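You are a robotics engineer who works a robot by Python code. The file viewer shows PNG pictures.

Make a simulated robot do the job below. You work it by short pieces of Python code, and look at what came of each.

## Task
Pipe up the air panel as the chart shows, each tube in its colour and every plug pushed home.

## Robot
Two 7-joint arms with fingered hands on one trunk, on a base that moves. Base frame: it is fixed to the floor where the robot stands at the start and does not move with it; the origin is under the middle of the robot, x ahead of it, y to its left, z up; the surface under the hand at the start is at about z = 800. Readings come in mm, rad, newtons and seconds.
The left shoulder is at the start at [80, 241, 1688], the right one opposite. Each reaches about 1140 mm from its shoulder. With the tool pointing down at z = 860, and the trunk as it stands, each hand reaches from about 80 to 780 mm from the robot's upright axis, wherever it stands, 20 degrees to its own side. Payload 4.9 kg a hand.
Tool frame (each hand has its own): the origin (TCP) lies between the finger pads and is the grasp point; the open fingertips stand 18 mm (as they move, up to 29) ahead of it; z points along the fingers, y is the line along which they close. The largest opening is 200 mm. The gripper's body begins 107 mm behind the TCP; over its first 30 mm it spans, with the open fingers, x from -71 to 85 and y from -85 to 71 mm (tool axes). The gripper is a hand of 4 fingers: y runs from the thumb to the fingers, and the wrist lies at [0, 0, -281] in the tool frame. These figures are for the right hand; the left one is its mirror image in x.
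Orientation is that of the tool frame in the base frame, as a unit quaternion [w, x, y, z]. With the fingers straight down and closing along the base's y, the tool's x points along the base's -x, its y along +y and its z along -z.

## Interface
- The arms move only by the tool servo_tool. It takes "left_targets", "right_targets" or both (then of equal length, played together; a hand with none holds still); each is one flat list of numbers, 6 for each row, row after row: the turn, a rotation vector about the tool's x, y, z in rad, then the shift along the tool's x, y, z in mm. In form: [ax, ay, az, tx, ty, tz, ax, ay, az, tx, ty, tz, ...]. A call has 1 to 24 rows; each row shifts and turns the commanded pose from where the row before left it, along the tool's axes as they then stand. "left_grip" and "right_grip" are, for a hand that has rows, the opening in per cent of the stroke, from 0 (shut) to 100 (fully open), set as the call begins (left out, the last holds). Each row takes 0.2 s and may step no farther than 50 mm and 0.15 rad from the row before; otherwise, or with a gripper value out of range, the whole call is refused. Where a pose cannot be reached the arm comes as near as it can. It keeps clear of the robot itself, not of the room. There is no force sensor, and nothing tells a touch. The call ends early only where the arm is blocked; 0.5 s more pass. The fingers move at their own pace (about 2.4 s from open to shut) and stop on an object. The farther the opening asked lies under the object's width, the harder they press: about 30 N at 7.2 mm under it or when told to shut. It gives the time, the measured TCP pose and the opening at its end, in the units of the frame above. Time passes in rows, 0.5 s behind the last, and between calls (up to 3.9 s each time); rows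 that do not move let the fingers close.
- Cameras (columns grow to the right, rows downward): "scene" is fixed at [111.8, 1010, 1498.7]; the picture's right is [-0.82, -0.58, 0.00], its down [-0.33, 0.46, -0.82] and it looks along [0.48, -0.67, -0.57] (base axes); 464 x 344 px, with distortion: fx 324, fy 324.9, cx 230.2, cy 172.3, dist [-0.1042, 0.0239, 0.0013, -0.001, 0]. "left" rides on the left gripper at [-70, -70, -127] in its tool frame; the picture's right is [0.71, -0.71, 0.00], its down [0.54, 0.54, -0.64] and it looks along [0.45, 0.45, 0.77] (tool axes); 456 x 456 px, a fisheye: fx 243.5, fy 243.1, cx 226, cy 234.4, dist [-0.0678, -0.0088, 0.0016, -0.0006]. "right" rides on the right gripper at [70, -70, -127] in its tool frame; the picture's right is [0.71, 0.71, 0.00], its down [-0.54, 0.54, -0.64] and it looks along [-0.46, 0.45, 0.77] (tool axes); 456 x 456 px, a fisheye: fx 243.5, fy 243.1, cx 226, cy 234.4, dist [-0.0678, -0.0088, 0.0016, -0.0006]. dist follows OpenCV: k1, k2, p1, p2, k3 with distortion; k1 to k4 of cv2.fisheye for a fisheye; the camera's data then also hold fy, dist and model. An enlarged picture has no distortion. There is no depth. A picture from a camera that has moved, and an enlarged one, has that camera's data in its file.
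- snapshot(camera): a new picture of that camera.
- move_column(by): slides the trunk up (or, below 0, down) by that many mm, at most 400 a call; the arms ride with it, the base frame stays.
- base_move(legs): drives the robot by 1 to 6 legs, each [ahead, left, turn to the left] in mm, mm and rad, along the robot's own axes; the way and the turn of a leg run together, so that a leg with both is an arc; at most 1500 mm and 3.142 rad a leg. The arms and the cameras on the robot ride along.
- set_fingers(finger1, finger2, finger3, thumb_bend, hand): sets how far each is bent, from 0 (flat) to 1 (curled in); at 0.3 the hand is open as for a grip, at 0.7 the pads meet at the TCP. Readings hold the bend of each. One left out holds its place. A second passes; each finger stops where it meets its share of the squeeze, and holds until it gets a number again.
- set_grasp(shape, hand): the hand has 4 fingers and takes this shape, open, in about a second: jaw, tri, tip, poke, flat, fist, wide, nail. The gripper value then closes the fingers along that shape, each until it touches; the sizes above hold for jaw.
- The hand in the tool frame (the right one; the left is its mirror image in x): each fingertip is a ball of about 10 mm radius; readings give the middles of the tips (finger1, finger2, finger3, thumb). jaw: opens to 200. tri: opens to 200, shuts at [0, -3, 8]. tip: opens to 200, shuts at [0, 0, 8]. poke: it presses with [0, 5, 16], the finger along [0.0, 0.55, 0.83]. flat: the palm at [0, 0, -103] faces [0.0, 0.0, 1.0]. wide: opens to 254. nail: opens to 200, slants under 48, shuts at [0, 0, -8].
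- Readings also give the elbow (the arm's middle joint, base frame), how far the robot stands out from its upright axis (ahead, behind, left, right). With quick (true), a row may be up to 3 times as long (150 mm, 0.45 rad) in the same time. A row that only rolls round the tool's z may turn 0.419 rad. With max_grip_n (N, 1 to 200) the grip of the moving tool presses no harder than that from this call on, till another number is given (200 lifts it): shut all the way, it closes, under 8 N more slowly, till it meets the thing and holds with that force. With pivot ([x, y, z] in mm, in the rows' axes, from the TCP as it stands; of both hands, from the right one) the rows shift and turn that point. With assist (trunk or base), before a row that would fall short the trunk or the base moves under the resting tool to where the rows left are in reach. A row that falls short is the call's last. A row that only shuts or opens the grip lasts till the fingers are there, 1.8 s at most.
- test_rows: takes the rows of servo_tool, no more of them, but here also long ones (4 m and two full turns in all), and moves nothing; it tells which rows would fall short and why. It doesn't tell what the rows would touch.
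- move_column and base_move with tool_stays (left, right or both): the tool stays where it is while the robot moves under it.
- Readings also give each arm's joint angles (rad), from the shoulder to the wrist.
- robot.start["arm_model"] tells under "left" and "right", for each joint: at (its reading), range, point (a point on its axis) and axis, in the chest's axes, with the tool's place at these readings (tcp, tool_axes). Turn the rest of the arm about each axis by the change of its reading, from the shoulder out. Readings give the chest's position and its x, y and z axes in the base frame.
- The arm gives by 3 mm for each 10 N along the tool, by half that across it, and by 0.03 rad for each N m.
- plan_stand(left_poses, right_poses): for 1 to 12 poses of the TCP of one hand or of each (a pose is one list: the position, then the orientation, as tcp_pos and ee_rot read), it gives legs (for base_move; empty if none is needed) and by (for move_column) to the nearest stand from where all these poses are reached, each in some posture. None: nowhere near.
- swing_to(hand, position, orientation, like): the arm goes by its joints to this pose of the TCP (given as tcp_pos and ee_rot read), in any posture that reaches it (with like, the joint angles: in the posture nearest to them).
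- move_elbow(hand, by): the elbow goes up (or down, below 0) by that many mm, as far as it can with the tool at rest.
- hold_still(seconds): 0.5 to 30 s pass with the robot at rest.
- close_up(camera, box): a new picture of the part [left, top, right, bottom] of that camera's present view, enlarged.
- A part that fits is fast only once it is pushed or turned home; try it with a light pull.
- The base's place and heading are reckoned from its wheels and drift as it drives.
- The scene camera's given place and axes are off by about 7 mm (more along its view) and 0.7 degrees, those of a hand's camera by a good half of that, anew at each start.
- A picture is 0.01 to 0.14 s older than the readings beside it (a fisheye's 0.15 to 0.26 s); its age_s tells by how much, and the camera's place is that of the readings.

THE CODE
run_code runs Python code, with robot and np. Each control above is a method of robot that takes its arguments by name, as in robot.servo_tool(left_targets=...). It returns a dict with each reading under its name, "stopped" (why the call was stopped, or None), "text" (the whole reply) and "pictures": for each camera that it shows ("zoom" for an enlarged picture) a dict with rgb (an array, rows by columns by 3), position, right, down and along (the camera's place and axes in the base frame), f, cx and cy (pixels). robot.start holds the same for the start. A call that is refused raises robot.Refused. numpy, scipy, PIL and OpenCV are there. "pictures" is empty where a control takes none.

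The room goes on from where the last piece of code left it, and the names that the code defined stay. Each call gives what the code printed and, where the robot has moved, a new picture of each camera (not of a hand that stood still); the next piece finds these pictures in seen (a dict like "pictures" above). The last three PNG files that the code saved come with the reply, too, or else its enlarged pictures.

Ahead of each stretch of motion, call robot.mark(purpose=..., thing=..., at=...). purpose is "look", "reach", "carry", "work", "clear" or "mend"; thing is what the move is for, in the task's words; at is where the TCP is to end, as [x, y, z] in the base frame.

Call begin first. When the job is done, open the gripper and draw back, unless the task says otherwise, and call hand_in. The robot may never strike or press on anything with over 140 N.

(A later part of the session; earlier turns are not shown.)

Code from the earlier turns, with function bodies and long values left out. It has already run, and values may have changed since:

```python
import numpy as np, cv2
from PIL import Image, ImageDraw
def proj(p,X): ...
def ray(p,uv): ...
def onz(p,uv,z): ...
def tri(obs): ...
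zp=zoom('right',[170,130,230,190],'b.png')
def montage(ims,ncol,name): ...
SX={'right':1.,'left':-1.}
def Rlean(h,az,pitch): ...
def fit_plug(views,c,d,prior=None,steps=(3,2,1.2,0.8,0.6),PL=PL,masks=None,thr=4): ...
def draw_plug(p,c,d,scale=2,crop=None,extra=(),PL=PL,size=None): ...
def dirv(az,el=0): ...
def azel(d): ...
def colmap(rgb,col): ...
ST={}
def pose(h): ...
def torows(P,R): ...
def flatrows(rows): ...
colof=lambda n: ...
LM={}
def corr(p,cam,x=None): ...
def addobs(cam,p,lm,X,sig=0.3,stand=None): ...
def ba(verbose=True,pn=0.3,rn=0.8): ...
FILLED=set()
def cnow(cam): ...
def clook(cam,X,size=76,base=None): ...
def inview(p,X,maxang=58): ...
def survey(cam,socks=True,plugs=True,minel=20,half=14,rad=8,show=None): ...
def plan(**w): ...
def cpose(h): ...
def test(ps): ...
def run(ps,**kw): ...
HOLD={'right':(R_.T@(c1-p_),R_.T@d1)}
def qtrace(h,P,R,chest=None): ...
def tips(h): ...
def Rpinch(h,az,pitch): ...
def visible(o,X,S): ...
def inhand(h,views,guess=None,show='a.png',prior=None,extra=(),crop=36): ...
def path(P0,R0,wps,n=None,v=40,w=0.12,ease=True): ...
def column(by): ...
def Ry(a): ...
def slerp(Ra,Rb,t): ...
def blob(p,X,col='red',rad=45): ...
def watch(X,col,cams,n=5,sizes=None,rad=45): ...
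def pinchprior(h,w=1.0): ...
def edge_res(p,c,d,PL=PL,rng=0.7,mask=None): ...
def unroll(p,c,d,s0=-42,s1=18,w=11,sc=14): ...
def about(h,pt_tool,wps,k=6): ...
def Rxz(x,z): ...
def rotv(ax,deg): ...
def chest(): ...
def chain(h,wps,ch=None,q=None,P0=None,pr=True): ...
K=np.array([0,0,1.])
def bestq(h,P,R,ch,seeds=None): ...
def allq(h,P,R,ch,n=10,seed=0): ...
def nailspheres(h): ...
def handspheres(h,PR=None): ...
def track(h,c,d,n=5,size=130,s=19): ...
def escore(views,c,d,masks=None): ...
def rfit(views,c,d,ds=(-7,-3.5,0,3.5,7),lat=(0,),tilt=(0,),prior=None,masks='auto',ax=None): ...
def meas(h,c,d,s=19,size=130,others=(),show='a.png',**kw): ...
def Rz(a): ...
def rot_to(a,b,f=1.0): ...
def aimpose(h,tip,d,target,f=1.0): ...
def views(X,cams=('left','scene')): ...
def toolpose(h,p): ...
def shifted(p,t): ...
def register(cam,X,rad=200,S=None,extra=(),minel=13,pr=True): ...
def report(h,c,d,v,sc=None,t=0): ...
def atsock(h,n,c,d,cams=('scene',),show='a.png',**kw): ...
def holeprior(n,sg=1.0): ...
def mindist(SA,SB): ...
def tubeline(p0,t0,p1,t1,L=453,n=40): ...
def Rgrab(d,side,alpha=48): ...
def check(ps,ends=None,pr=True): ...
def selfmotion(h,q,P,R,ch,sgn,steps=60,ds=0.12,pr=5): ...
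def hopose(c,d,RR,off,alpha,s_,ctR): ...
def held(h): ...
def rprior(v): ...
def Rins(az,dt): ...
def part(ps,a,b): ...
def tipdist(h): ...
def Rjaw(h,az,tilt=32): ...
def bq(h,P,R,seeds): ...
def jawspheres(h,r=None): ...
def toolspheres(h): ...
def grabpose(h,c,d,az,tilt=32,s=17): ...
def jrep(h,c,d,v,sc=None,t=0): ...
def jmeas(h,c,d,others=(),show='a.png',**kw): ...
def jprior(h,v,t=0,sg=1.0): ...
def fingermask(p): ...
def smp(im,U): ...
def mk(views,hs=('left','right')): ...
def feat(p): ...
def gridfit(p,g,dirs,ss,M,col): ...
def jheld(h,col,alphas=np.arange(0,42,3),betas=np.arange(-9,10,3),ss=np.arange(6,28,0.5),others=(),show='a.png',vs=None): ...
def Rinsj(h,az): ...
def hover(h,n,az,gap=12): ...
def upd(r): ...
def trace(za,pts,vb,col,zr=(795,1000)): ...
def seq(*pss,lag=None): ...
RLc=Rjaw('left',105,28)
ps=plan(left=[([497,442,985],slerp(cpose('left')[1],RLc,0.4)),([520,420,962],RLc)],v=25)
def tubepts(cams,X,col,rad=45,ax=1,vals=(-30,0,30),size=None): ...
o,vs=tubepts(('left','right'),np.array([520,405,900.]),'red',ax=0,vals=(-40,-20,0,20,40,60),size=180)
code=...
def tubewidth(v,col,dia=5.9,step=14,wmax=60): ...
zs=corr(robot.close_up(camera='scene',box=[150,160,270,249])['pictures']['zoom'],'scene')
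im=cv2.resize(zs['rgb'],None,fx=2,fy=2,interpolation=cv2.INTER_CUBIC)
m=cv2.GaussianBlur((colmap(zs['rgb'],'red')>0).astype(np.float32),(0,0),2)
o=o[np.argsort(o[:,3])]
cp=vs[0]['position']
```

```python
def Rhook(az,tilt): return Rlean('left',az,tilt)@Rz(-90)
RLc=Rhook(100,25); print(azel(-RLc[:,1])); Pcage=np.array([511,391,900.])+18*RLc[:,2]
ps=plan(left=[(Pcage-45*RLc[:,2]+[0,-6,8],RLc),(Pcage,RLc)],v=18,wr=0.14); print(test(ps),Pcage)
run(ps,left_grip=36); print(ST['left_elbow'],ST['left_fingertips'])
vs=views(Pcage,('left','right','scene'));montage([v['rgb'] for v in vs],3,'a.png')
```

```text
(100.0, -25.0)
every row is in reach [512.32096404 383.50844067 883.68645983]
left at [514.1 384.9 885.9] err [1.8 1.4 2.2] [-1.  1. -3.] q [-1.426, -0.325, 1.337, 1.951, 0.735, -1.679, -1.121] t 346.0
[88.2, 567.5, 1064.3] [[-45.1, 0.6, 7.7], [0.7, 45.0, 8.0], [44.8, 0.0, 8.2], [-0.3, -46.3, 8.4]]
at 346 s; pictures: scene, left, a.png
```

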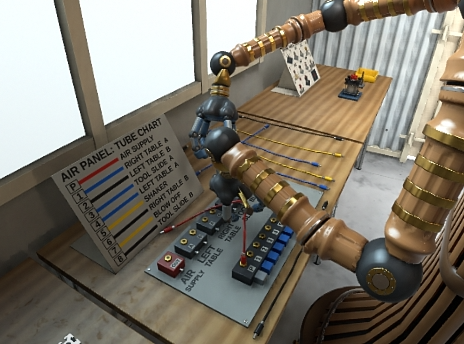

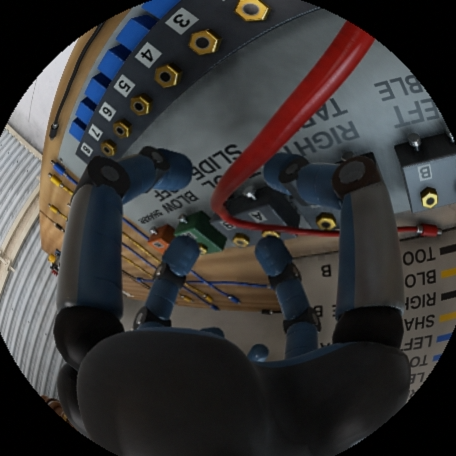

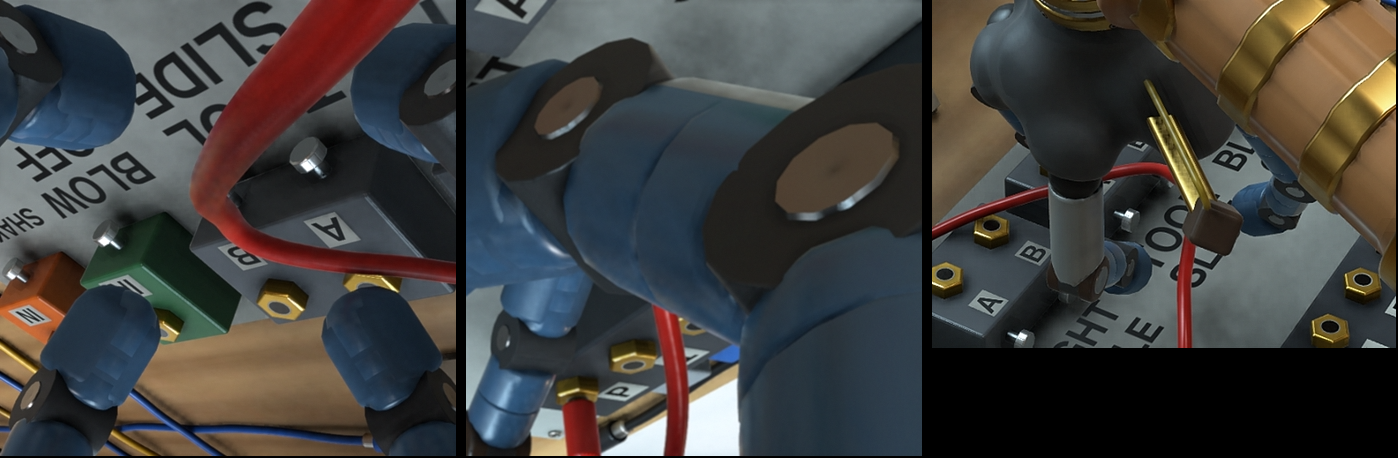

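```python
p_,R_=pose('left'); X=trace(vs[0],[(290,90),(235,145),(207,195),(240,240),(320,262),(400,267)],vs[2],'red',zr=(840,960)); print(); print(((X-p_)@R_).round(0))
Xt=(X-p_)@R_
if Xt[2,2]<-4:
    run(plan(left=[cpose('left')],n=1),left_grip=0); upd(robot.hold_still(seconds=0.5)); print(ST['left_fingertips'])
```

```text
[468. 437. 906.] -0.7 | [520. 361. 840.] -1.0 | [535. 338. 840.] -1.0 | [533. 362. 864.] 1.0 | [548. 380. 864.] 0.9 | [583. 381. 840.] -1.0 | 
[[-36. -46. -43.]
 [  2.   3.  52.]
 [ 12.  26.  63.]
 [ 15.  14.  31.]
 [ 32.   1.  24.]
 [ 68.  -5.  48.]]
at 346 s; pictures: none, as the robot has not moved
```

```python
X=trace(vs[2],[(253,335),(255,290),(257,250),(238,177),(215,168),(185,171),(110,187),(60,203),(10,220)],vs[0],'red',zr=(830,960)); print(); print(((X-p_)@R_).round(0))
o=tubewidth(vs[0],'red',wmax=90); o=o[np.argsort(o[:,4]+0.2*o[:,3])]; print(np.c_[o,(o[:,:3]-p_)@R_].round(0))
```

```text
[473. 423. 830.] -1.0 | [490. 396. 830.] -1.0 | [461. 444. 906.] 1.0 | [520. 369. 869.] 1.0 | [544. 352. 852.] 1.0 | [557. 361. 850.] 1.0 | [595. 375. 830.] 1.0 | [608. 401. 830.] -1.0 | [621. 427. 830.] -1.0 | 
[[-34. -64.  32.]
 [-22. -38.  44.]
 [-43. -53. -47.]
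 [  3.   8.  23.]
 [ 24.  20.  47.]
 [ 38.  13.  45.]
 [ 78.  -2.  60.]
 [ 96. -23.  51.]
 [112. -44.  41.]]
[[454. 455. 924. 311.  57. -47. -56. -68.]
 [458. 448. 923. 272.  97. -45. -49. -63.]
 [469. 430. 910. 241. 135. -37. -37. -44.]
 [499. 389. 877. 222. 172. -14.  -9.   5.]
 [494. 396. 892. 210. 200. -18. -11. -12.]
 [518. 374. 873. 229. 223.   2.   5.  17.]
 [529. 373. 871. 253. 242.  12.   7.  20.]
 [472. 397. 929.  48. 291. -40.   1. -47.]
 [609.  92. 800.  13. 302.  43. 240. 207.]
 [538. 372. 865. 276. 250.  22.   7.  26.]
 [544. 374. 863. 295. 254.  28.   5.  28.]
 [553. 376. 858. 325. 259.  37.   2.  31.]
 [559. 378. 855. 345. 262.  44.  -0.  34.]
 [720. -56. 730.  53. 324. 128. 359. 340.]
 [563. 382. 854. 362. 263.  47.  -3.  33.]
 [573. 210. 855.  41. 332.  28. 153. 105.]
 [571. 385. 848. 388. 265.  57.  -7.  38.]
 [636. 355. 796. 423. 266. 116.   7. 102.]
 [593. 389. 835. 440. 271.  79. -13.  50.]]
at 346 s; pictures: none, as the robot has not moved
```

```python
P=cpose('left')[0]+[-19,10,-23]
run(plan(left=[(P,RLc)],n=4),left_grip=28)
run(plan(left=[(P,RLc)],n=1),left_grip=0); upd(robot.hold_still(seconds=0.5)); print(ST['left_fingertips'])
vs=views(P,('left','scene'));montage([v['rgb'] for v in vs],3,'a.png')
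```

```text
left at [496.  395.4 864.3] err [2.7 1.9 3.6] [ 3.  2. -3.] q [-1.302, -0.375, 1.19, 1.95, 0.756, -1.607, -1.131] t 347.3
left at [495.9 395.6 864.5] err [2.6 2.1 3.8] [ 3.  2. -1.] q [-1.302, -0.375, 1.19, 1.95, 0.756, -1.607, -1.131] t 350.2
[[-14.4, 1.1, 11.1], [0.4, 9.4, 13.5], [7.8, -0.7, 9.4], [-0.2, -12.5, 12.5]]
at 351 s; pictures: scene, left, a.png
```

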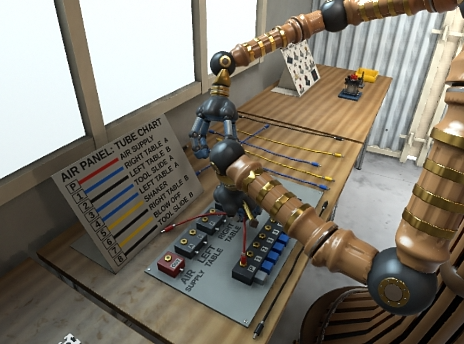

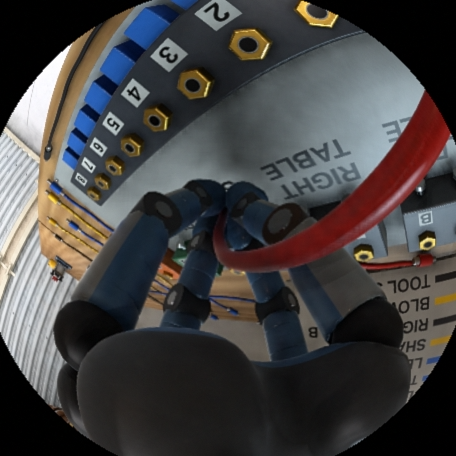

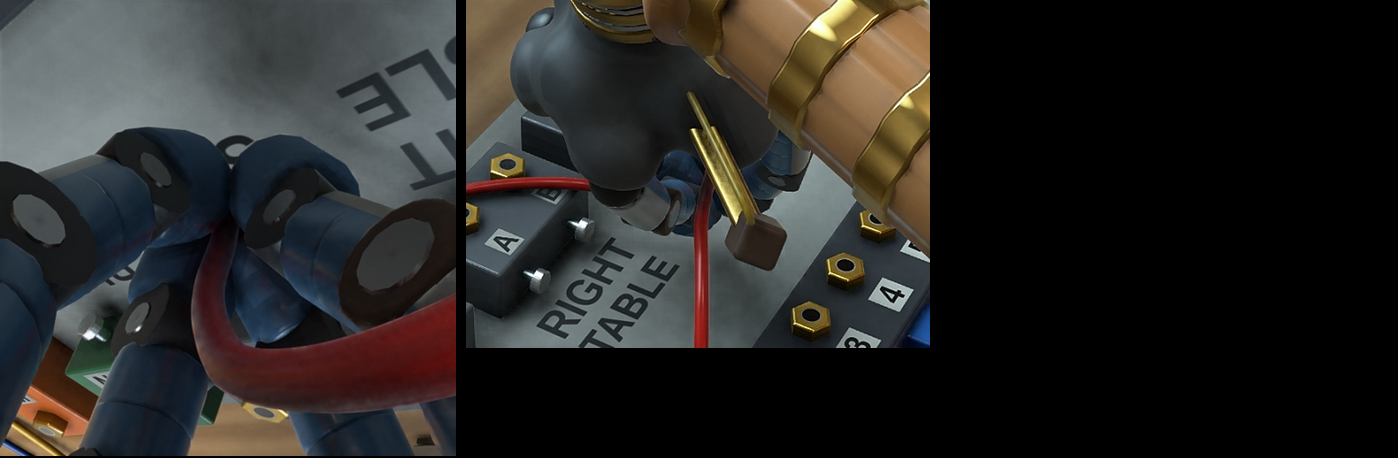

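```python
RL_=Rjaw('left',150,68); PL_=np.array([462,505,1078.])-8*RL_[:,2]
ps=plan(left=[([500,440,960],slerp(RLc,RL_,0.4)),(PL_,RL_)],v=24,ease='soft'); check(ps); print(test(ps))
robot.mark(purpose='carry',thing='red tube',at=PL_.tolist())
run(ps); print(ST['left_fingertips'],ST['left_elbow'])
upd(robot.hold_still(seconds=1.5))
```

```text
row, L-R, L-tube, R-tube, chord
0 99 | 1 101 | 2 102 | 3 101 | 4 102 | 5 104 | 6 110 | 7 117 | 8 121 | 9 130 | 10 141 | 11 156 | 12 170 | 13 182 | 14 191 | 15 197 | 16 200
every row is in reach
left at [ 456.5  511.2 1083.2] err [0.9 2.5 2.2] [ 1. -4.  4.] q [-0.504, -0.815, 0.81, 2.377, 1.346, -0.752, -1.641] t 355.2
[[-14.4, 1.1, 11.1], [-1.1, 9.3, 12.9], [8.1, 0.0, 9.3], [-0.3, -11.3, 13.0]] [-183.5, 603.9, 1162.8]
at 357 s; pictures: scene, left
```

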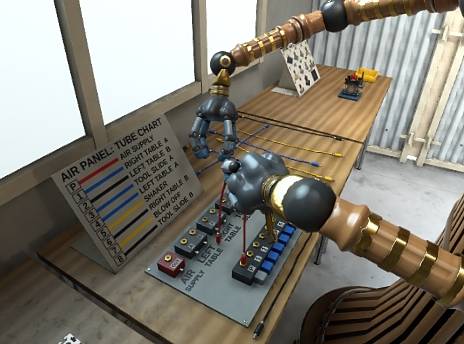

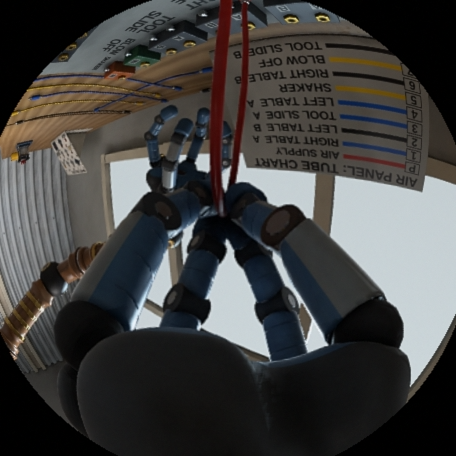

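```python
pS=cnow('scene'); pR=cnow('right'); X=onz(pS,(218,240),870); print(X)
zs=clook('scene',X,100); zr=clook('right',X,150)
montage([pR['rgb'],zs['rgb'],zr['rgb']],3,'a.png')
Y,last=watch(X,'red',['right','scene'],n=2,rad=40)
```

```text
[485.1059831  535.96653069 870.        ]
right []
scene [[0, 0, 0], [0, 0, 0]]
mean [ 262.4  822.4 1247.8] [0.0]
at 357 s; pictures: a.png
```

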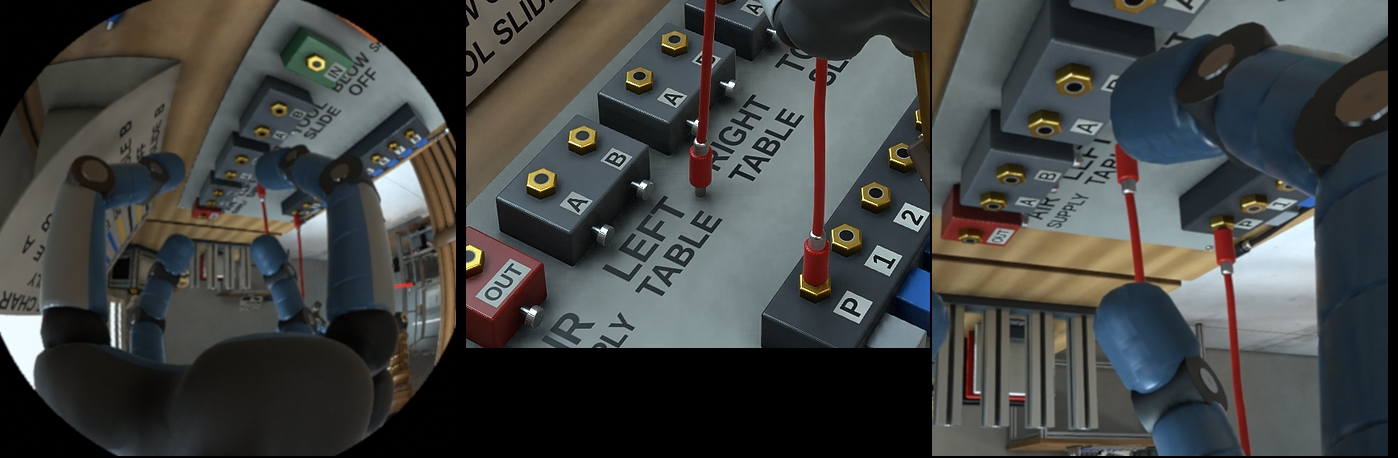

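```python
print(tri([(zs,(701-466,150)),(zr,(1130-932,186))]))
print(tri([(zs,(818-466,243)),(zr,(1228-932,269))]))
zl=clook('left',pose('left')[0],150); Image.fromarray(zl['rgb']).save('a.png')
```

```text
(array([509.7655877 , 503.29608965, 848.23214735]), [1.25, 1.25])
(array([398.8152028 , 544.43605636, 876.58695498]), [1.32, 1.32])
at 357 s; pictures: a.png
```

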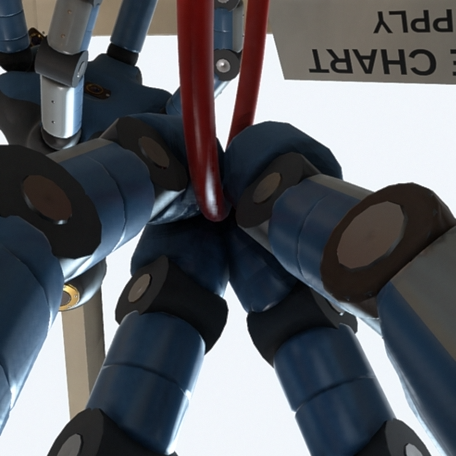

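```python
P=cpose('left')[0]+[4,-3,48]
run(plan(left=[(P,RL_)],ease='soft'),left_grip=3); print(ST['left_fingertips'])
Y,last=watch(np.array([510,500,925.]),'red',['right','scene'],n=4,rad=40)
montage([last['right']['rgb'],last['scene']['rgb']],2,'a.png')
```

```text
left at [ 461.1  506.5 1131.6] err [1.5 0.8 2.6] [ 0. -2.  5.] q [-0.531, -0.792, 0.897, 2.471, 1.29, -0.831, -1.492] t 359.5
[[-14.6, -2.9, 7.4], [-2.9, 8.5, 3.6], [8.8, -0.7, 5.1], [0.0, -13.2, 7.9]]
right [[-2, -1, 0], [-1, 0, 0], [3, 2, 0], [6, 4, 0]]
scene [[0, 1, -1], [1, 1, 0], [-2, -2, 0], [-5, -5, 1]]
mean [528.2 464.7 902.9] [1.93, 1.93]
at 364 s; pictures: scene, left, a.png
```

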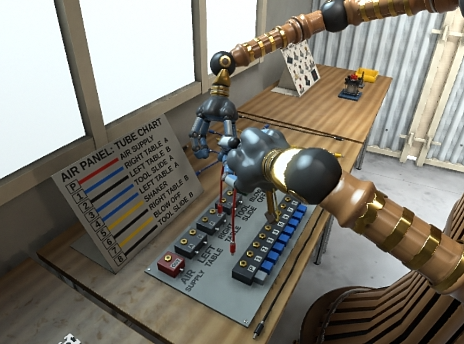

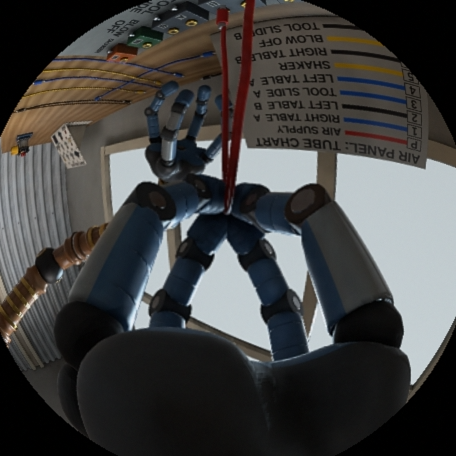

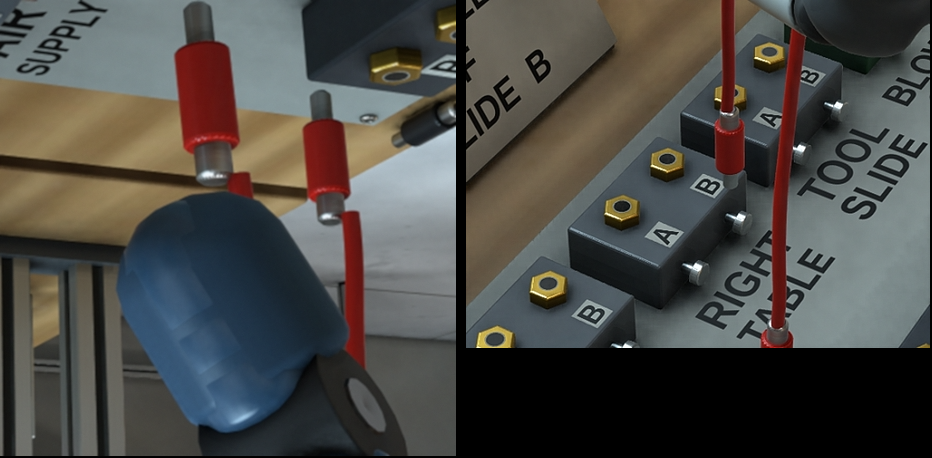

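```python
FILLED.discard('P')
upd(robot.hold_still(seconds=2))
YA,last=watch(np.array([528,465,903.]),'red',['right','scene'],n=3,rad=25)
X=onz(cnow('scene'),(232,249),895); print(X)
YB,last=watch(X,'red',['right','scene'],n=3,rad=30)
montage([last['right']['rgb'],last['scene']['rgb']],2,'a.png')
```

```text
right [[1, 0, 0], [1, 0, 0], [1, 0, 0]]
scene [[-1, 0, 0], [-1, 0, 0], [-1, 0, 0]]
mean [529.9 461.6 900.7] [0.69, 0.69]
[424.0127333  558.95364755 895.        ]
right [[1, 1, 0], [1, 1, 0], [1, 1, 0]]
scene [[-1, -1, 0], [-1, -1, 0], [-1, -1, 0]]
mean [436.7 541.  877.8] [1.38, 1.38]
at 370 s; pictures: scene, a.png
```

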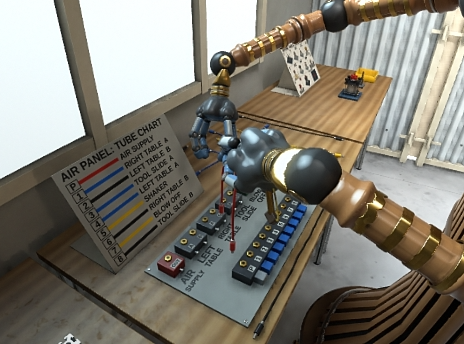

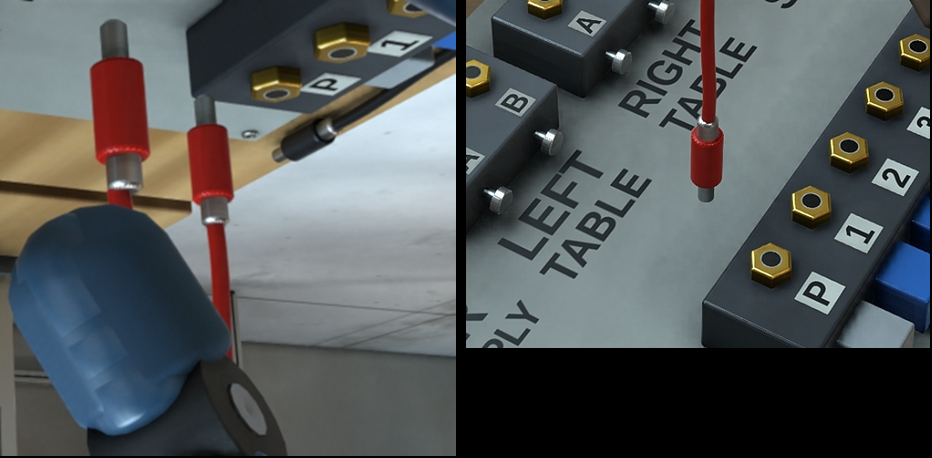

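```python
d=-K; c=YB+13*d; P,R,e=grabpose('right',c,d,-112,s=17); Pr,Rr=cpose('right')
ps=plan(right=[([540,330,960],slerp(Rr,R,0.55)),(P+105*e+[0,0,22],R),(P+45*e+[0,0,4],R),(P,R)],v=32); check(ps); print(test(ps))
robot.mark(purpose='reach',thing='red tube plug',at=P.tolist())
run(ps,right_grip=31); print(ST['right_fingertips'])
def jopen(h,c,d,col,others=(),show='a.png'):
    """plug hanging between open fingers"""
    vs=views(c-14*d,(h,)+tuple(others)); u,r_=blob(vs[0],c-13*d,col,30)
    if u is not None: c=vs[0]['position']+ray(vs[0],u)*np.linalg.norm(c-13*d-vs[0]['position'])+13*d
    c,d,sc=rfit(vs[:1],c,d,ds=(-2.5,0,2.5)); ct,dt=jrep(h,c,d,vs[0],sc); w=ct-8*K; s0=w@dt; off=w-s0*dt; print('   s',round(s0,1),'offset(tool)',off.round(1))
    montage([draw_plug(v,c,d,3,45,size=450,extra=[pose(h)[0]+pose(h)[1]@np.array(t) for t in ST[h+'_fingertips']]) for v in vs],3,show); return c,d,s0,off
c,d,s0,off=jopen('right',c,d,'red',others=('scene',))
```

```text
row, L-R, L-tube, R-tube, chord
0 214 | 1 201 | 2 180 | 3 164 | 4 152 | 5 146 | 6 137 | 7 126 | 8 114 | 9 103 | 10 88 | 11 71 | 12 54 | 13 41 | 14 28 | 15 20
every row is in reach
right at [433.  536.9 885.9] err [-2.2 -0.2 -2.7] [ 2.  5. -2.] q [-0.002, 0.888, -1.765, 1.62, 0.538, -0.984, -0.115] t 374.1
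[[39.8, 0.0, 7.3], [0.2, 41.5, 9.3], [-40.3, 0.3, 8.1], [0.5, -41.2, 8.4]]
right plug [440.7 540.2 868. ] (115.8, -87.7) 19.7 | tool [ 0.2 -8.9 20. ] [ 0.37 -0.34  0.86] alpha 30.4 toward -42 | s 13.9 xy [-5.  -4.1]
   s 13.5 offset(tool) [-4.8 -4.3  0.4]
at 374 s; pictures: scene, right, a.png
```

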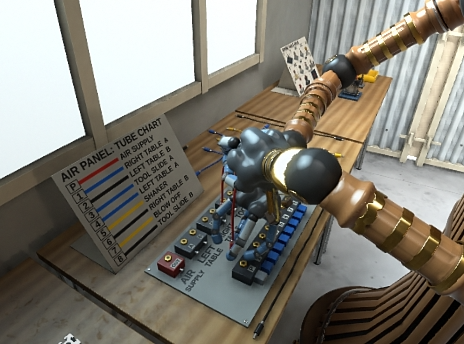

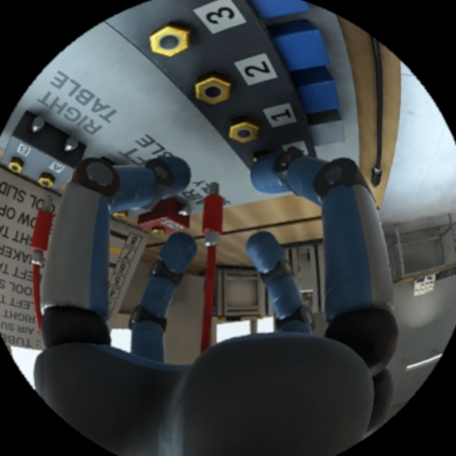

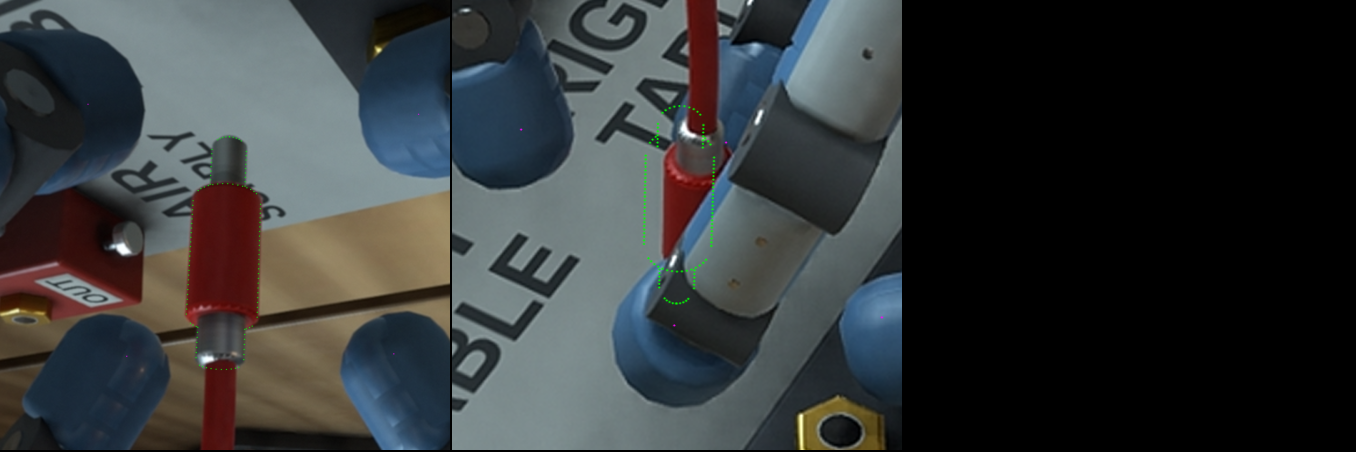

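```python
def jclose(h,s0,off,d,s=18,f=0.7,force=12):
    P,R=cpose(h); P=P+(s0-s)*d+f*R@off
    run(plan(**{h:[(P,R)]},n=1),**{h+'_grip':10,'max_grip_n':force})
    run(plan(**{h:[(P,R)]},n=1),**{h+'_grip':0}); print(ST[h+'_fingertips'],ST[h+'_gripper_width'])
def jheld(h,col,alphas=np.arange(6,40,3),betas=(-4,0,4),ss=np.arange(8,26,0.5),others=(),show='a.png',vs=None):
    p_,R_=pose(h); vs=vs or views(p_+12*R_[:,2],(h,)+tuple(others)); p_,R_=toolpose(h,vs[0]); M=mk(vs[:1]); pr=jprior(h,vs[0],sg=0.35)
    e1=np.array([SX[h],-1,0])/2**.5; e2=np.cross(K,e1); g=p_+R_@np.array(ST[h+'_fingertips']).mean(0)
    D=lambda a,b: R_@((e1*np.sin(np.radians(a))+K*np.cos(np.radians(a)))*np.cos(np.radians(b))+e2*np.sin(np.radians(b)))
    res=[]
    for lat in(-1.2,0,1.2): res+=gridfit(vs[0],g+lat*R_@e2,[D(a,b) for a in alphas for b in betas],ss,M[0],col)
    res.sort(key=lambda t:-t[0]); out=[]
    for sc,c,d in res[:5]:
        c,d,q=fit_plug(vs[:1],c,d,prior=pr,steps=(1.3,1,0.7,0.5),masks=M); out.append((gridfit(vs[0],c-15*d,[d],np.array([15.]),M[0],col)[0][0],c,d))
    out.sort(key=lambda t:-t[0]); print([(int(sc),round(float(np.degrees(np.arccos(min(1,d@R_[:,2]))))),round(float((c-g)@d),1)) for sc,c,d in out])
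    sc,c,d=out[0]; HOLD[h]=jrep(h,c,d,vs[0],int(sc))
    if show: montage([draw_plug(v,c,d,3,36,size=520) for v in vs],3,show)
    return c,d
jclose('right',s0,off,d)
upd(robot.hold_still(seconds=0.6)); print(ST['right_fingertips'])
c,d=jheld('right','red',others=('scene',))
```

```text
right at [436.6 536.3 891. ] err [-3.   0.7 -2. ] [ 2.  5. -2.] q [0.005, 0.895, -1.763, 1.623, 0.548, -0.986, -0.124] t 375.1
right at [436.7 536.3 891.1] err [-2.9  0.7 -1.9] [ 2.  5. -2.] q [0.005, 0.895, -1.763, 1.623, 0.548, -0.986, -0.124] t 376.4
[[14.6, 0.7, 8.3], [-0.1, 14.2, 7.9], [-14.0, -0.5, 8.4], [-0.5, -14.8, 7.8]] 10.6
[[14.6, 0.7, 8.3], [0.0, 13.5, 7.2], [-13.9, -0.8, 7.9], [-0.5, -14.8, 7.8]]
[(1532, 17, 16.5), (1531, 17, 16.5), (1476, 15, 16.4), (1215, 10, 15.6), (1213, 8, 15.1)]
right plug [442.2 543.2 869.7] (73.1, -74.4) 1532 | tool [ 3.1 -4.3 23.5] [ 0.22 -0.19  0.96] alpha 16.6 toward -41 | s 16.2 xy [-0.4 -1.3]
at 377 s; pictures: scene, right, a.png
```

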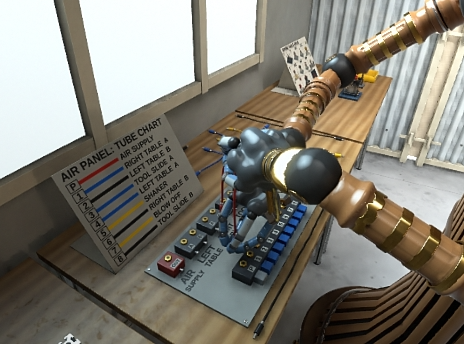

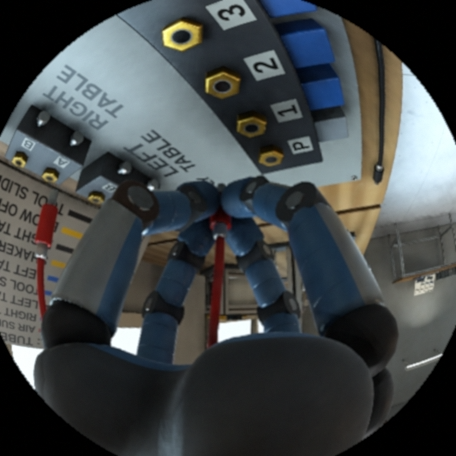

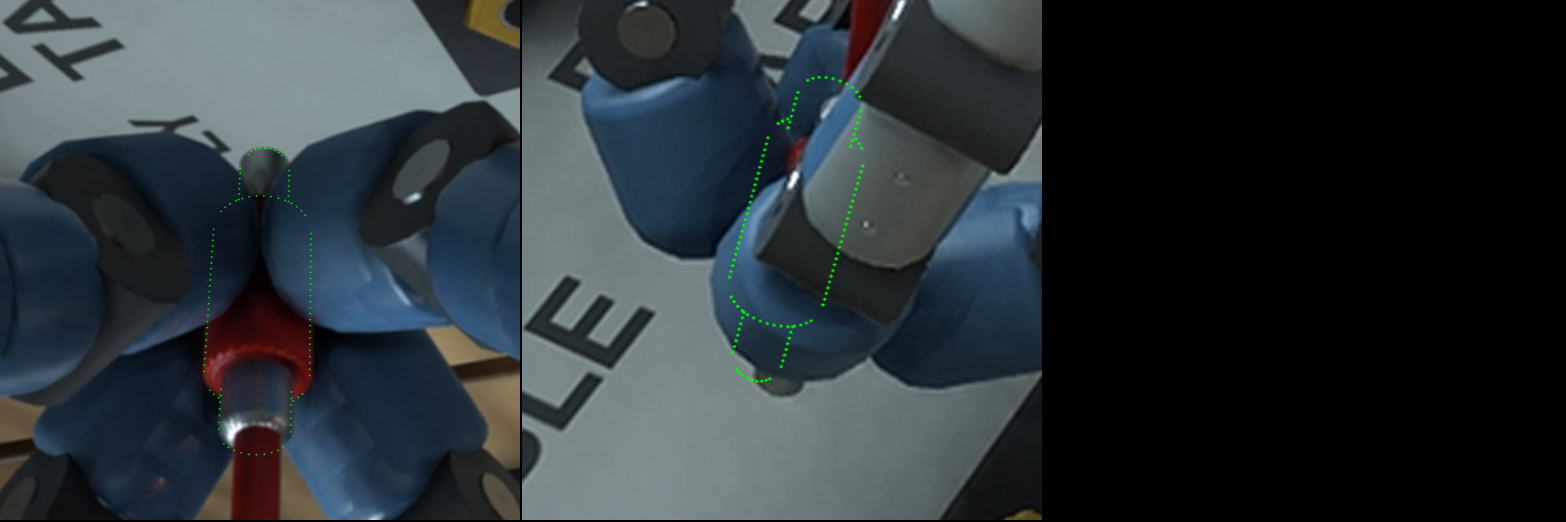

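```python
for az in(-112,-135,-155):
    PA,RA=hover('right','P',az,-13); SR=handspheres('right',(PA,RA))
    for ring,lean in(([440,520,1092],150),([460,560,1088],150),([470,570,1085],135),([455,590,1085],135)):
        RL2=Rjaw('left',lean,68); print(az,ring,lean,mindist(handspheres('left',(np.array(ring)-8*RL2[:,2],RL2)),SR)[0],int(np.linalg.norm(ring-LM['P']-34.5*K)))
```

```text
-112 [440, 520, 1092] 150 -24.4 218
-112 [460, 560, 1088] 150 12.3 218
-112 [470, 570, 1085] 135 35.9 219
-112 [455, 590, 1085] 135 46.0 218
-135 [440, 520, 1092] 150 -34.3 218
-135 [460, 560, 1088] 150 2.9 218
-135 [470, 570, 1085] 135 25.6 219
-135 [455, 590, 1085] 135 34.3 218
-155 [440, 520, 1092] 150 -38.7 218
-155 [460, 560, 1088] 150 -6.8 218
-155 [470, 570, 1085] 135 17.6 219
-155 [455, 590, 1085] 135 25.9 218
at 377 s; pictures: none, as the robot has not moved
```

```python
RL2=Rjaw('left',138,68); PL2=np.array([452,585,1087.])-8*RL2[:,2]; PA,RA=hover('right','P',-112,9)
Pl,Rl=cpose('left'); Pr,Rr=cpose('right')
ps=seq(plan(left=[(Pl+[-2,22,-18],slerp(Rl,RL2,0.3)),(PL2,RL2)],ease='soft'),plan(right=[((Pr+PA)/2+[0,0,4],slerp(Rr,RA,0.5)),(PA,RA)],n=7),lag=[0,4]); check(ps); print(test(ps))
ct,dt=HOLD['right']; print([int(np.linalg.norm(a+ra[:,2]*8-(b+rb@(ct-34.5*dt)))) for a,ra,b,rb in zip(*ps['left'],*ps['right'])])
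robot.mark(purpose='carry',thing='red tube plug to port P',at=PA.tolist())
run(ps); print(ST['right_fingertips'])
def jsock(h,n,col,others=('scene',),show='a.png',wide=False):
    t=register(h,LM[n]); vs=views(LM[n]+[0,0,20],(h,)+tuple(others)); ct,dt=HOLD[h]; a0=np.degrees(np.arccos(dt[2])); s0=(ct[2]-8)/dt[2]
    c,d=jheld(h,col,alphas=a0+np.arange(-12 if wide else -6,7,2),ss=s0+np.arange(-5,3.1,0.5),vs=vs,show=None); c=c-t
    print('tip-hole',(c+13*d-LM[n]).round(1),azel(d)); v2=[shifted(vs[0],t)]+[shifted(v,register(o_,LM[n])) for v,o_ in zip(vs[1:],others)]
    montage([draw_plug(v,c,d,3,36,size=520,extra=[LM[n]]) for v in v2],3,show); return c,d,t,v2
c,d,t,v2=jsock('right','P','red')
```

```text
row, L-R, L-tube, R-tube, chord
0 18 | 1 19 | 2 20 | 3 22 | 4 21 | 5 19 | 6 18 | 7 20 | 8 23 | 9 25 | 10 26 | 11 27
every row is in reach
[226, 224, 219, 213, 207, 200, 193, 190, 190, 192, 196, 198]
left at [ 447.   592.9 1094. ] err [0.5 2.9 4. ] [-3. -0.  6.] q [-0.688, -0.819, 1.154, 2.166, 1.761, -1.031, -1.93] t 379.8
right at [396.4 541.5 890.5] err [-1.1  0.   0.2] [ 1.  2. -1.] q [-0.201, 0.97, -1.688, 1.527, 0.778, -1.227, -0.127] t 379.8
[[14.6, 0.7, 8.3], [0.0, 13.5, 7.2], [-14.5, -1.1, 7.0], [-0.5, -14.8, 7.8]]
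reg right [3.5 1.5 0.4] sd [0.2 0.3 0.3] [('P', 0.1), ('1', 0.1), ('LTB', 0.1), ('RTA', 0.3)]
[(1775, 15, 16.9), (1563, 16, 17.0), (1551, 16, 17.0), (1498, 21, 17.0), (1483, 20, 17.2)]
right plug [399.7 544.6 866.4] (24.7, -88.6) 1775 | tool [ 2.8 -4.3 23.7] [ 0.19 -0.19  0.96] alpha 15.4 toward -44 | s 16.3 xy [-0.3 -1.3]
tip-hole [-2.9  0.7  8.8] (24.7, -88.6)
reg scene [ 0.  -0.1  0. ] sd [1.2 1.2 1.7] [('AIR', 0.0), ('LTA', 0.1), ('LTB', 0.0)]
at 384 s; pictures: scene, right, left, a.png
```

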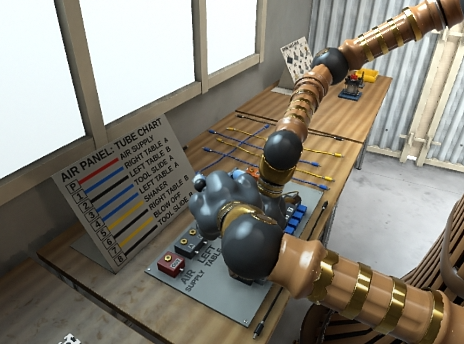

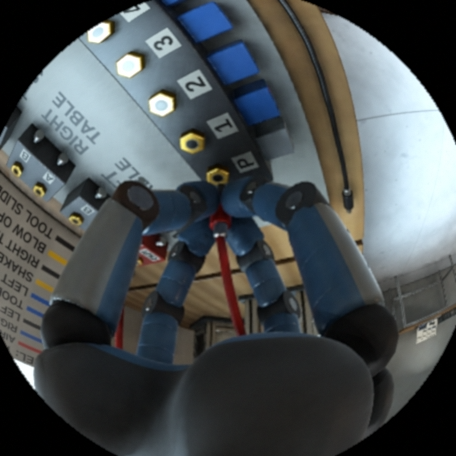

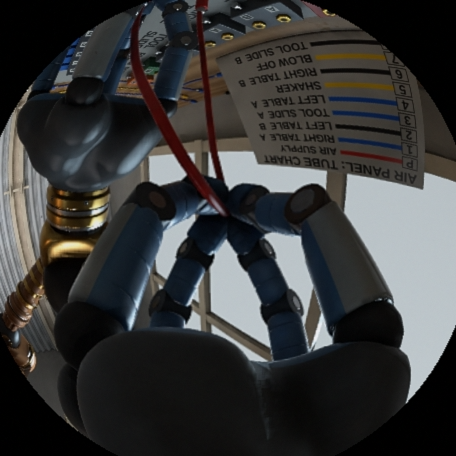

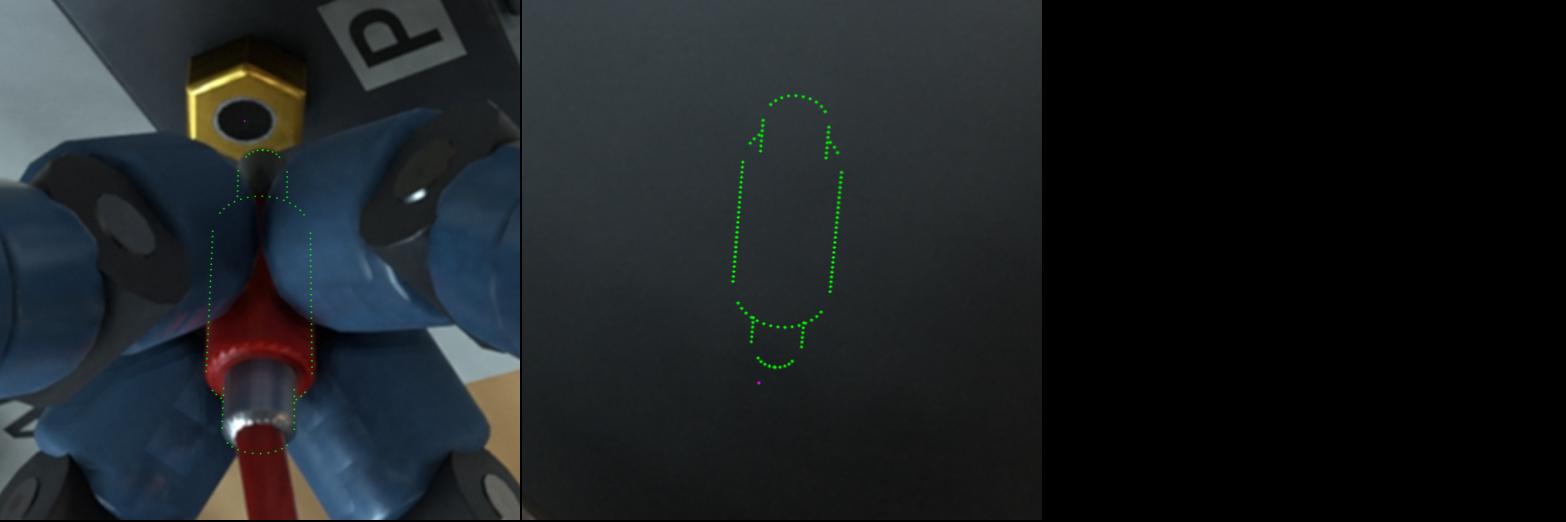

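```python
P,R=cpose('right'); e=c+13*d-LM['P']; P1=P-[e[0],e[1],0]
robot.mark(purpose='work',thing='red tube plug in port P',at=(P1-[0,0,e[2]+13]).tolist())
run(plan(right=[(P1-[0,0,e[2]-3],R),(P1-[0,0,e[2]+1],R),(P1-[0,0,e[2]+6],R)],v=4.5,ease=False)); print(ST['right_fingertips'])
t=register('right',LM['P']); v=views(LM['P']+[0,0,12],('right',))[0]; p_,R_=toolpose('right',v); ct,dt=HOLD['right']; c=p_-t+R_@ct; d=R_@dt; print('if no slip: tip-hole',(c+13*d-LM['P']).round(1))
montage([draw_plug(shifted(v,t),c,d,3,30,size=700,extra=[LM['P']])],1,'a.png')
```

```text
right at [398.7 541.5 877.1] err [-1.7  0.7  1.6] [ 3.  2. -1.] q [-0.201, 0.956, -1.693, 1.503, 0.768, -1.204, -0.141] t 385.4
[[14.3, -0.2, 8.0], [0.0, 13.5, 7.2], [-14.5, -1.1, 7.0], [-0.5, -14.8, 7.8]]
reg right [ 3.5  1.3 -0.1] sd [0.3 0.3 0.4] [('1', 0.2), ('LTB', 0.4), ('RTA', 0.2)]
if no slip: tip-hole [-0.1 -0.8 -4. ]
at 386 s; pictures: scene, right, a.png
```

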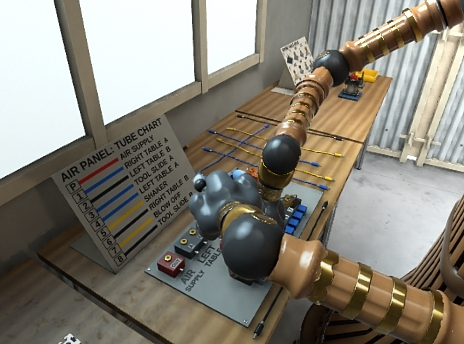

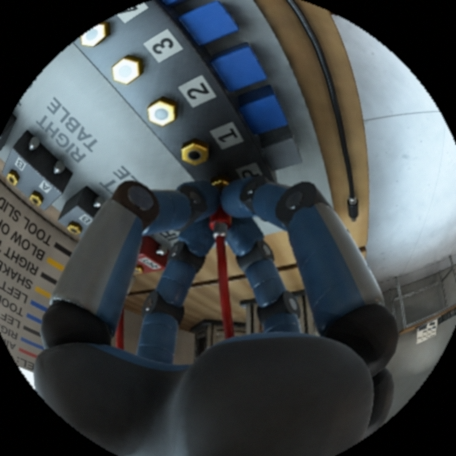

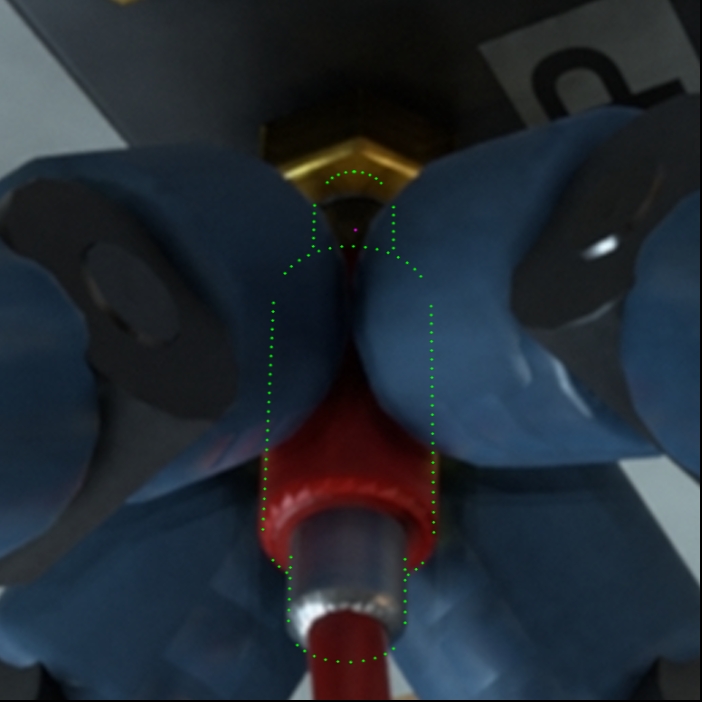

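```python
P,R=cpose('right')
run(plan(right=[(P-[0,0,1],R)],n=2),max_grip_n=30,right_grip=0); print(ST['right_fingertips'])
run(plan(right=[(P-[0,0,15],R)],n=5,ease=False)); print(ST['right_fingertips'])
def jdepth(h,n,col,show='a.png'):
    t=register(h,LM[n],pr=False); v=views(LM[n]+[0,0,12],(h,))[0]; p_,R_=toolpose(h,v); ct,dt=HOLD[h]; vv=shifted(v,t)
    print('if no slip: gap',round((p_-t+R_@ct-LM[n])[2],1),'arm err',(pose(h)[0]-cpose(h)[0]).round(1))
    M=mk([vv]); best_=None
    for g in np.arange(-1,9,1.5):
        c,d,q=fit_plug([vv],LM[n]+g*K,-K,prior=lambda c,d:np.r_[(c-LM[n])[:2]/0.25,d[:2]/0.01],steps=(1.3,1,0.7),masks=M); sc=gridfit(vv,c-15*d,[d],np.array([15.]),M[0],col)[0][0]
        if best_ is None or sc>best_[0]: best_=(sc,c,d)
    sc,c,d=best_; print('seen: gap',round((c-LM[n])[2],1),(c-LM[n])[:2].round(1),azel(d),int(sc),'s',round(float((c-(p_-t+8*R_[:,2]))@d),1))
    montage([draw_plug(vv,c,d,3,30,size=600,extra=[LM[n]])],1,show); return (c-LM[n])[2]
jdepth('right','P','red')
```

```text
right at [398.7 540.4 875.5] err [-1.7 -0.4  1. ] [ 1.  2. -1.] q [-0.204, 0.965, -1.703, 1.497, 0.777, -1.196, -0.134] t 386.6
[[14.4, -0.5, 7.7], [0.6, 13.7, 7.5], [-12.6, -0.2, 7.5], [-0.7, -14.1, 6.7]]
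right at [399.1 541.1 866.5] err [-1.3  0.3  6. ] [ 2. -0. -1.] q [-0.208, 0.955, -1.705, 1.477, 0.77, -1.18, -0.141] t 387.8
[[12.5, 1.2, 6.7], [-0.1, 13.6, 7.6], [-12.6, -0.2, 7.5], [-0.9, -13.0, 7.6]]
if no slip: gap -2.0 arm err [-1.3  0.3  6. ]
seen: gap -0.8 [ 0.1 -0.2] (122.2, -89.3) 1177 s 15.2
at 388 s; pictures: scene, right, a.png
```

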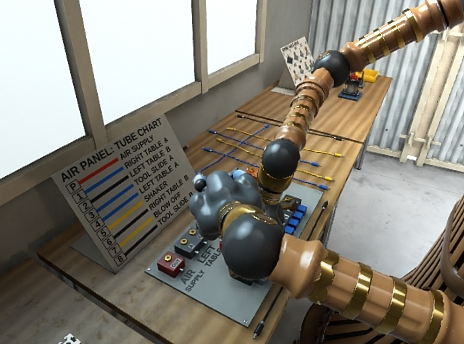

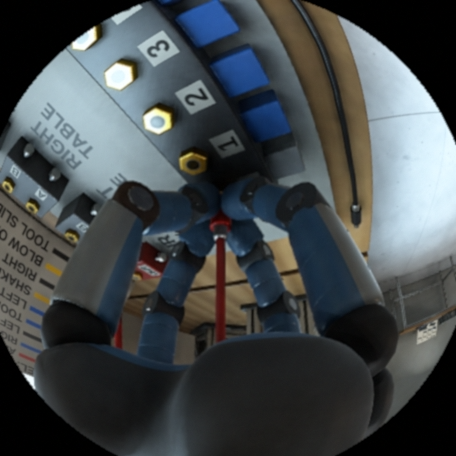

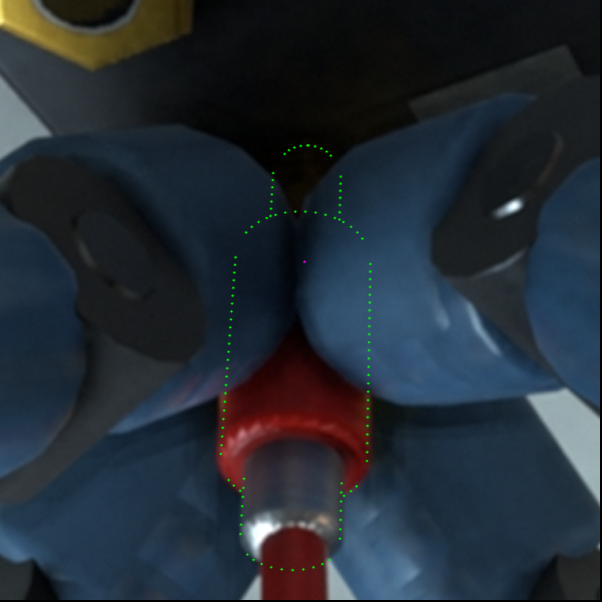

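```python
P,R=cpose('right'); FILLED.add('P')
run(plan(right=[(P+[0,0,7.5],R)],n=2)); jdepth('right','P','red',show=None)
robot.mark(purpose='clear',thing='red tube plug in port P',at=[440,440,905])
run(plan(right=[(P+[0,0,7.5],R)],n=2),right_grip=15); print(ST['right_fingertips'])
RA2=Rjaw('right',-100,32); Pl,Rl=cpose('left')
ps=seq(plan(right=[(P+[0,0,32],R),(P+60*dirv(-105)+[0,0,42],slerp(R,RA2,0.4)),([462,450,895],RA2)],v=25),plan(left=[(Pl+[-22,0,3],Rl)],ease='soft')); check(ps); print(test(ps))
run(ps,right_grip=30)
YA,last=watch(np.array([486,534,864.]),'red',['right','scene'],n=3,rad=35)
zp=clook('right',LM['P']+[0,0,15],110)
montage([last['right']['rgb'],last['scene']['rgb'],zp['rgb']],3,'a.png')
```

```text
right at [399.7 541.  866.4] err [-0.7  0.2 -1.6] [-4.  5. -1.] q [-0.208, 0.955, -1.703, 1.482, 0.77, -1.187, -0.141] t 389.0
if no slip: gap -1.7 arm err [-0.7  0.2 -1.6]
seen: gap -0.5 [ 0.1 -0.2] (127.2, -89.3) 1178 s 15.3
Traceback (most recent call last):
  File "code181", line 2, in <module>
    run(plan(right=[(P+[0,0,7.5],R)],n=2)); jdepth('right','P','red',show=None)
                                            ~~~~~~^^^^^^^^^^^^^^^^^^^^^^^^^^^^^
  File "code180", line 12, in jdepth
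    montage([draw_plug(vv,c,d,3,30,size=600,extra=[LM[n]])],1,show); return (c-LM[n])[2]
    ~~~~~~~^^^^^^^^^^^^^^^^^^^^^^^^^^^^^^^^^^^^^^^^^^^^^^^^^^^^^^^^
ValueError: unknown file extension:
at 389 s; pictures: scene, 1370_zoom.png, 1371_zoom.png, 1374_zoom.png
```

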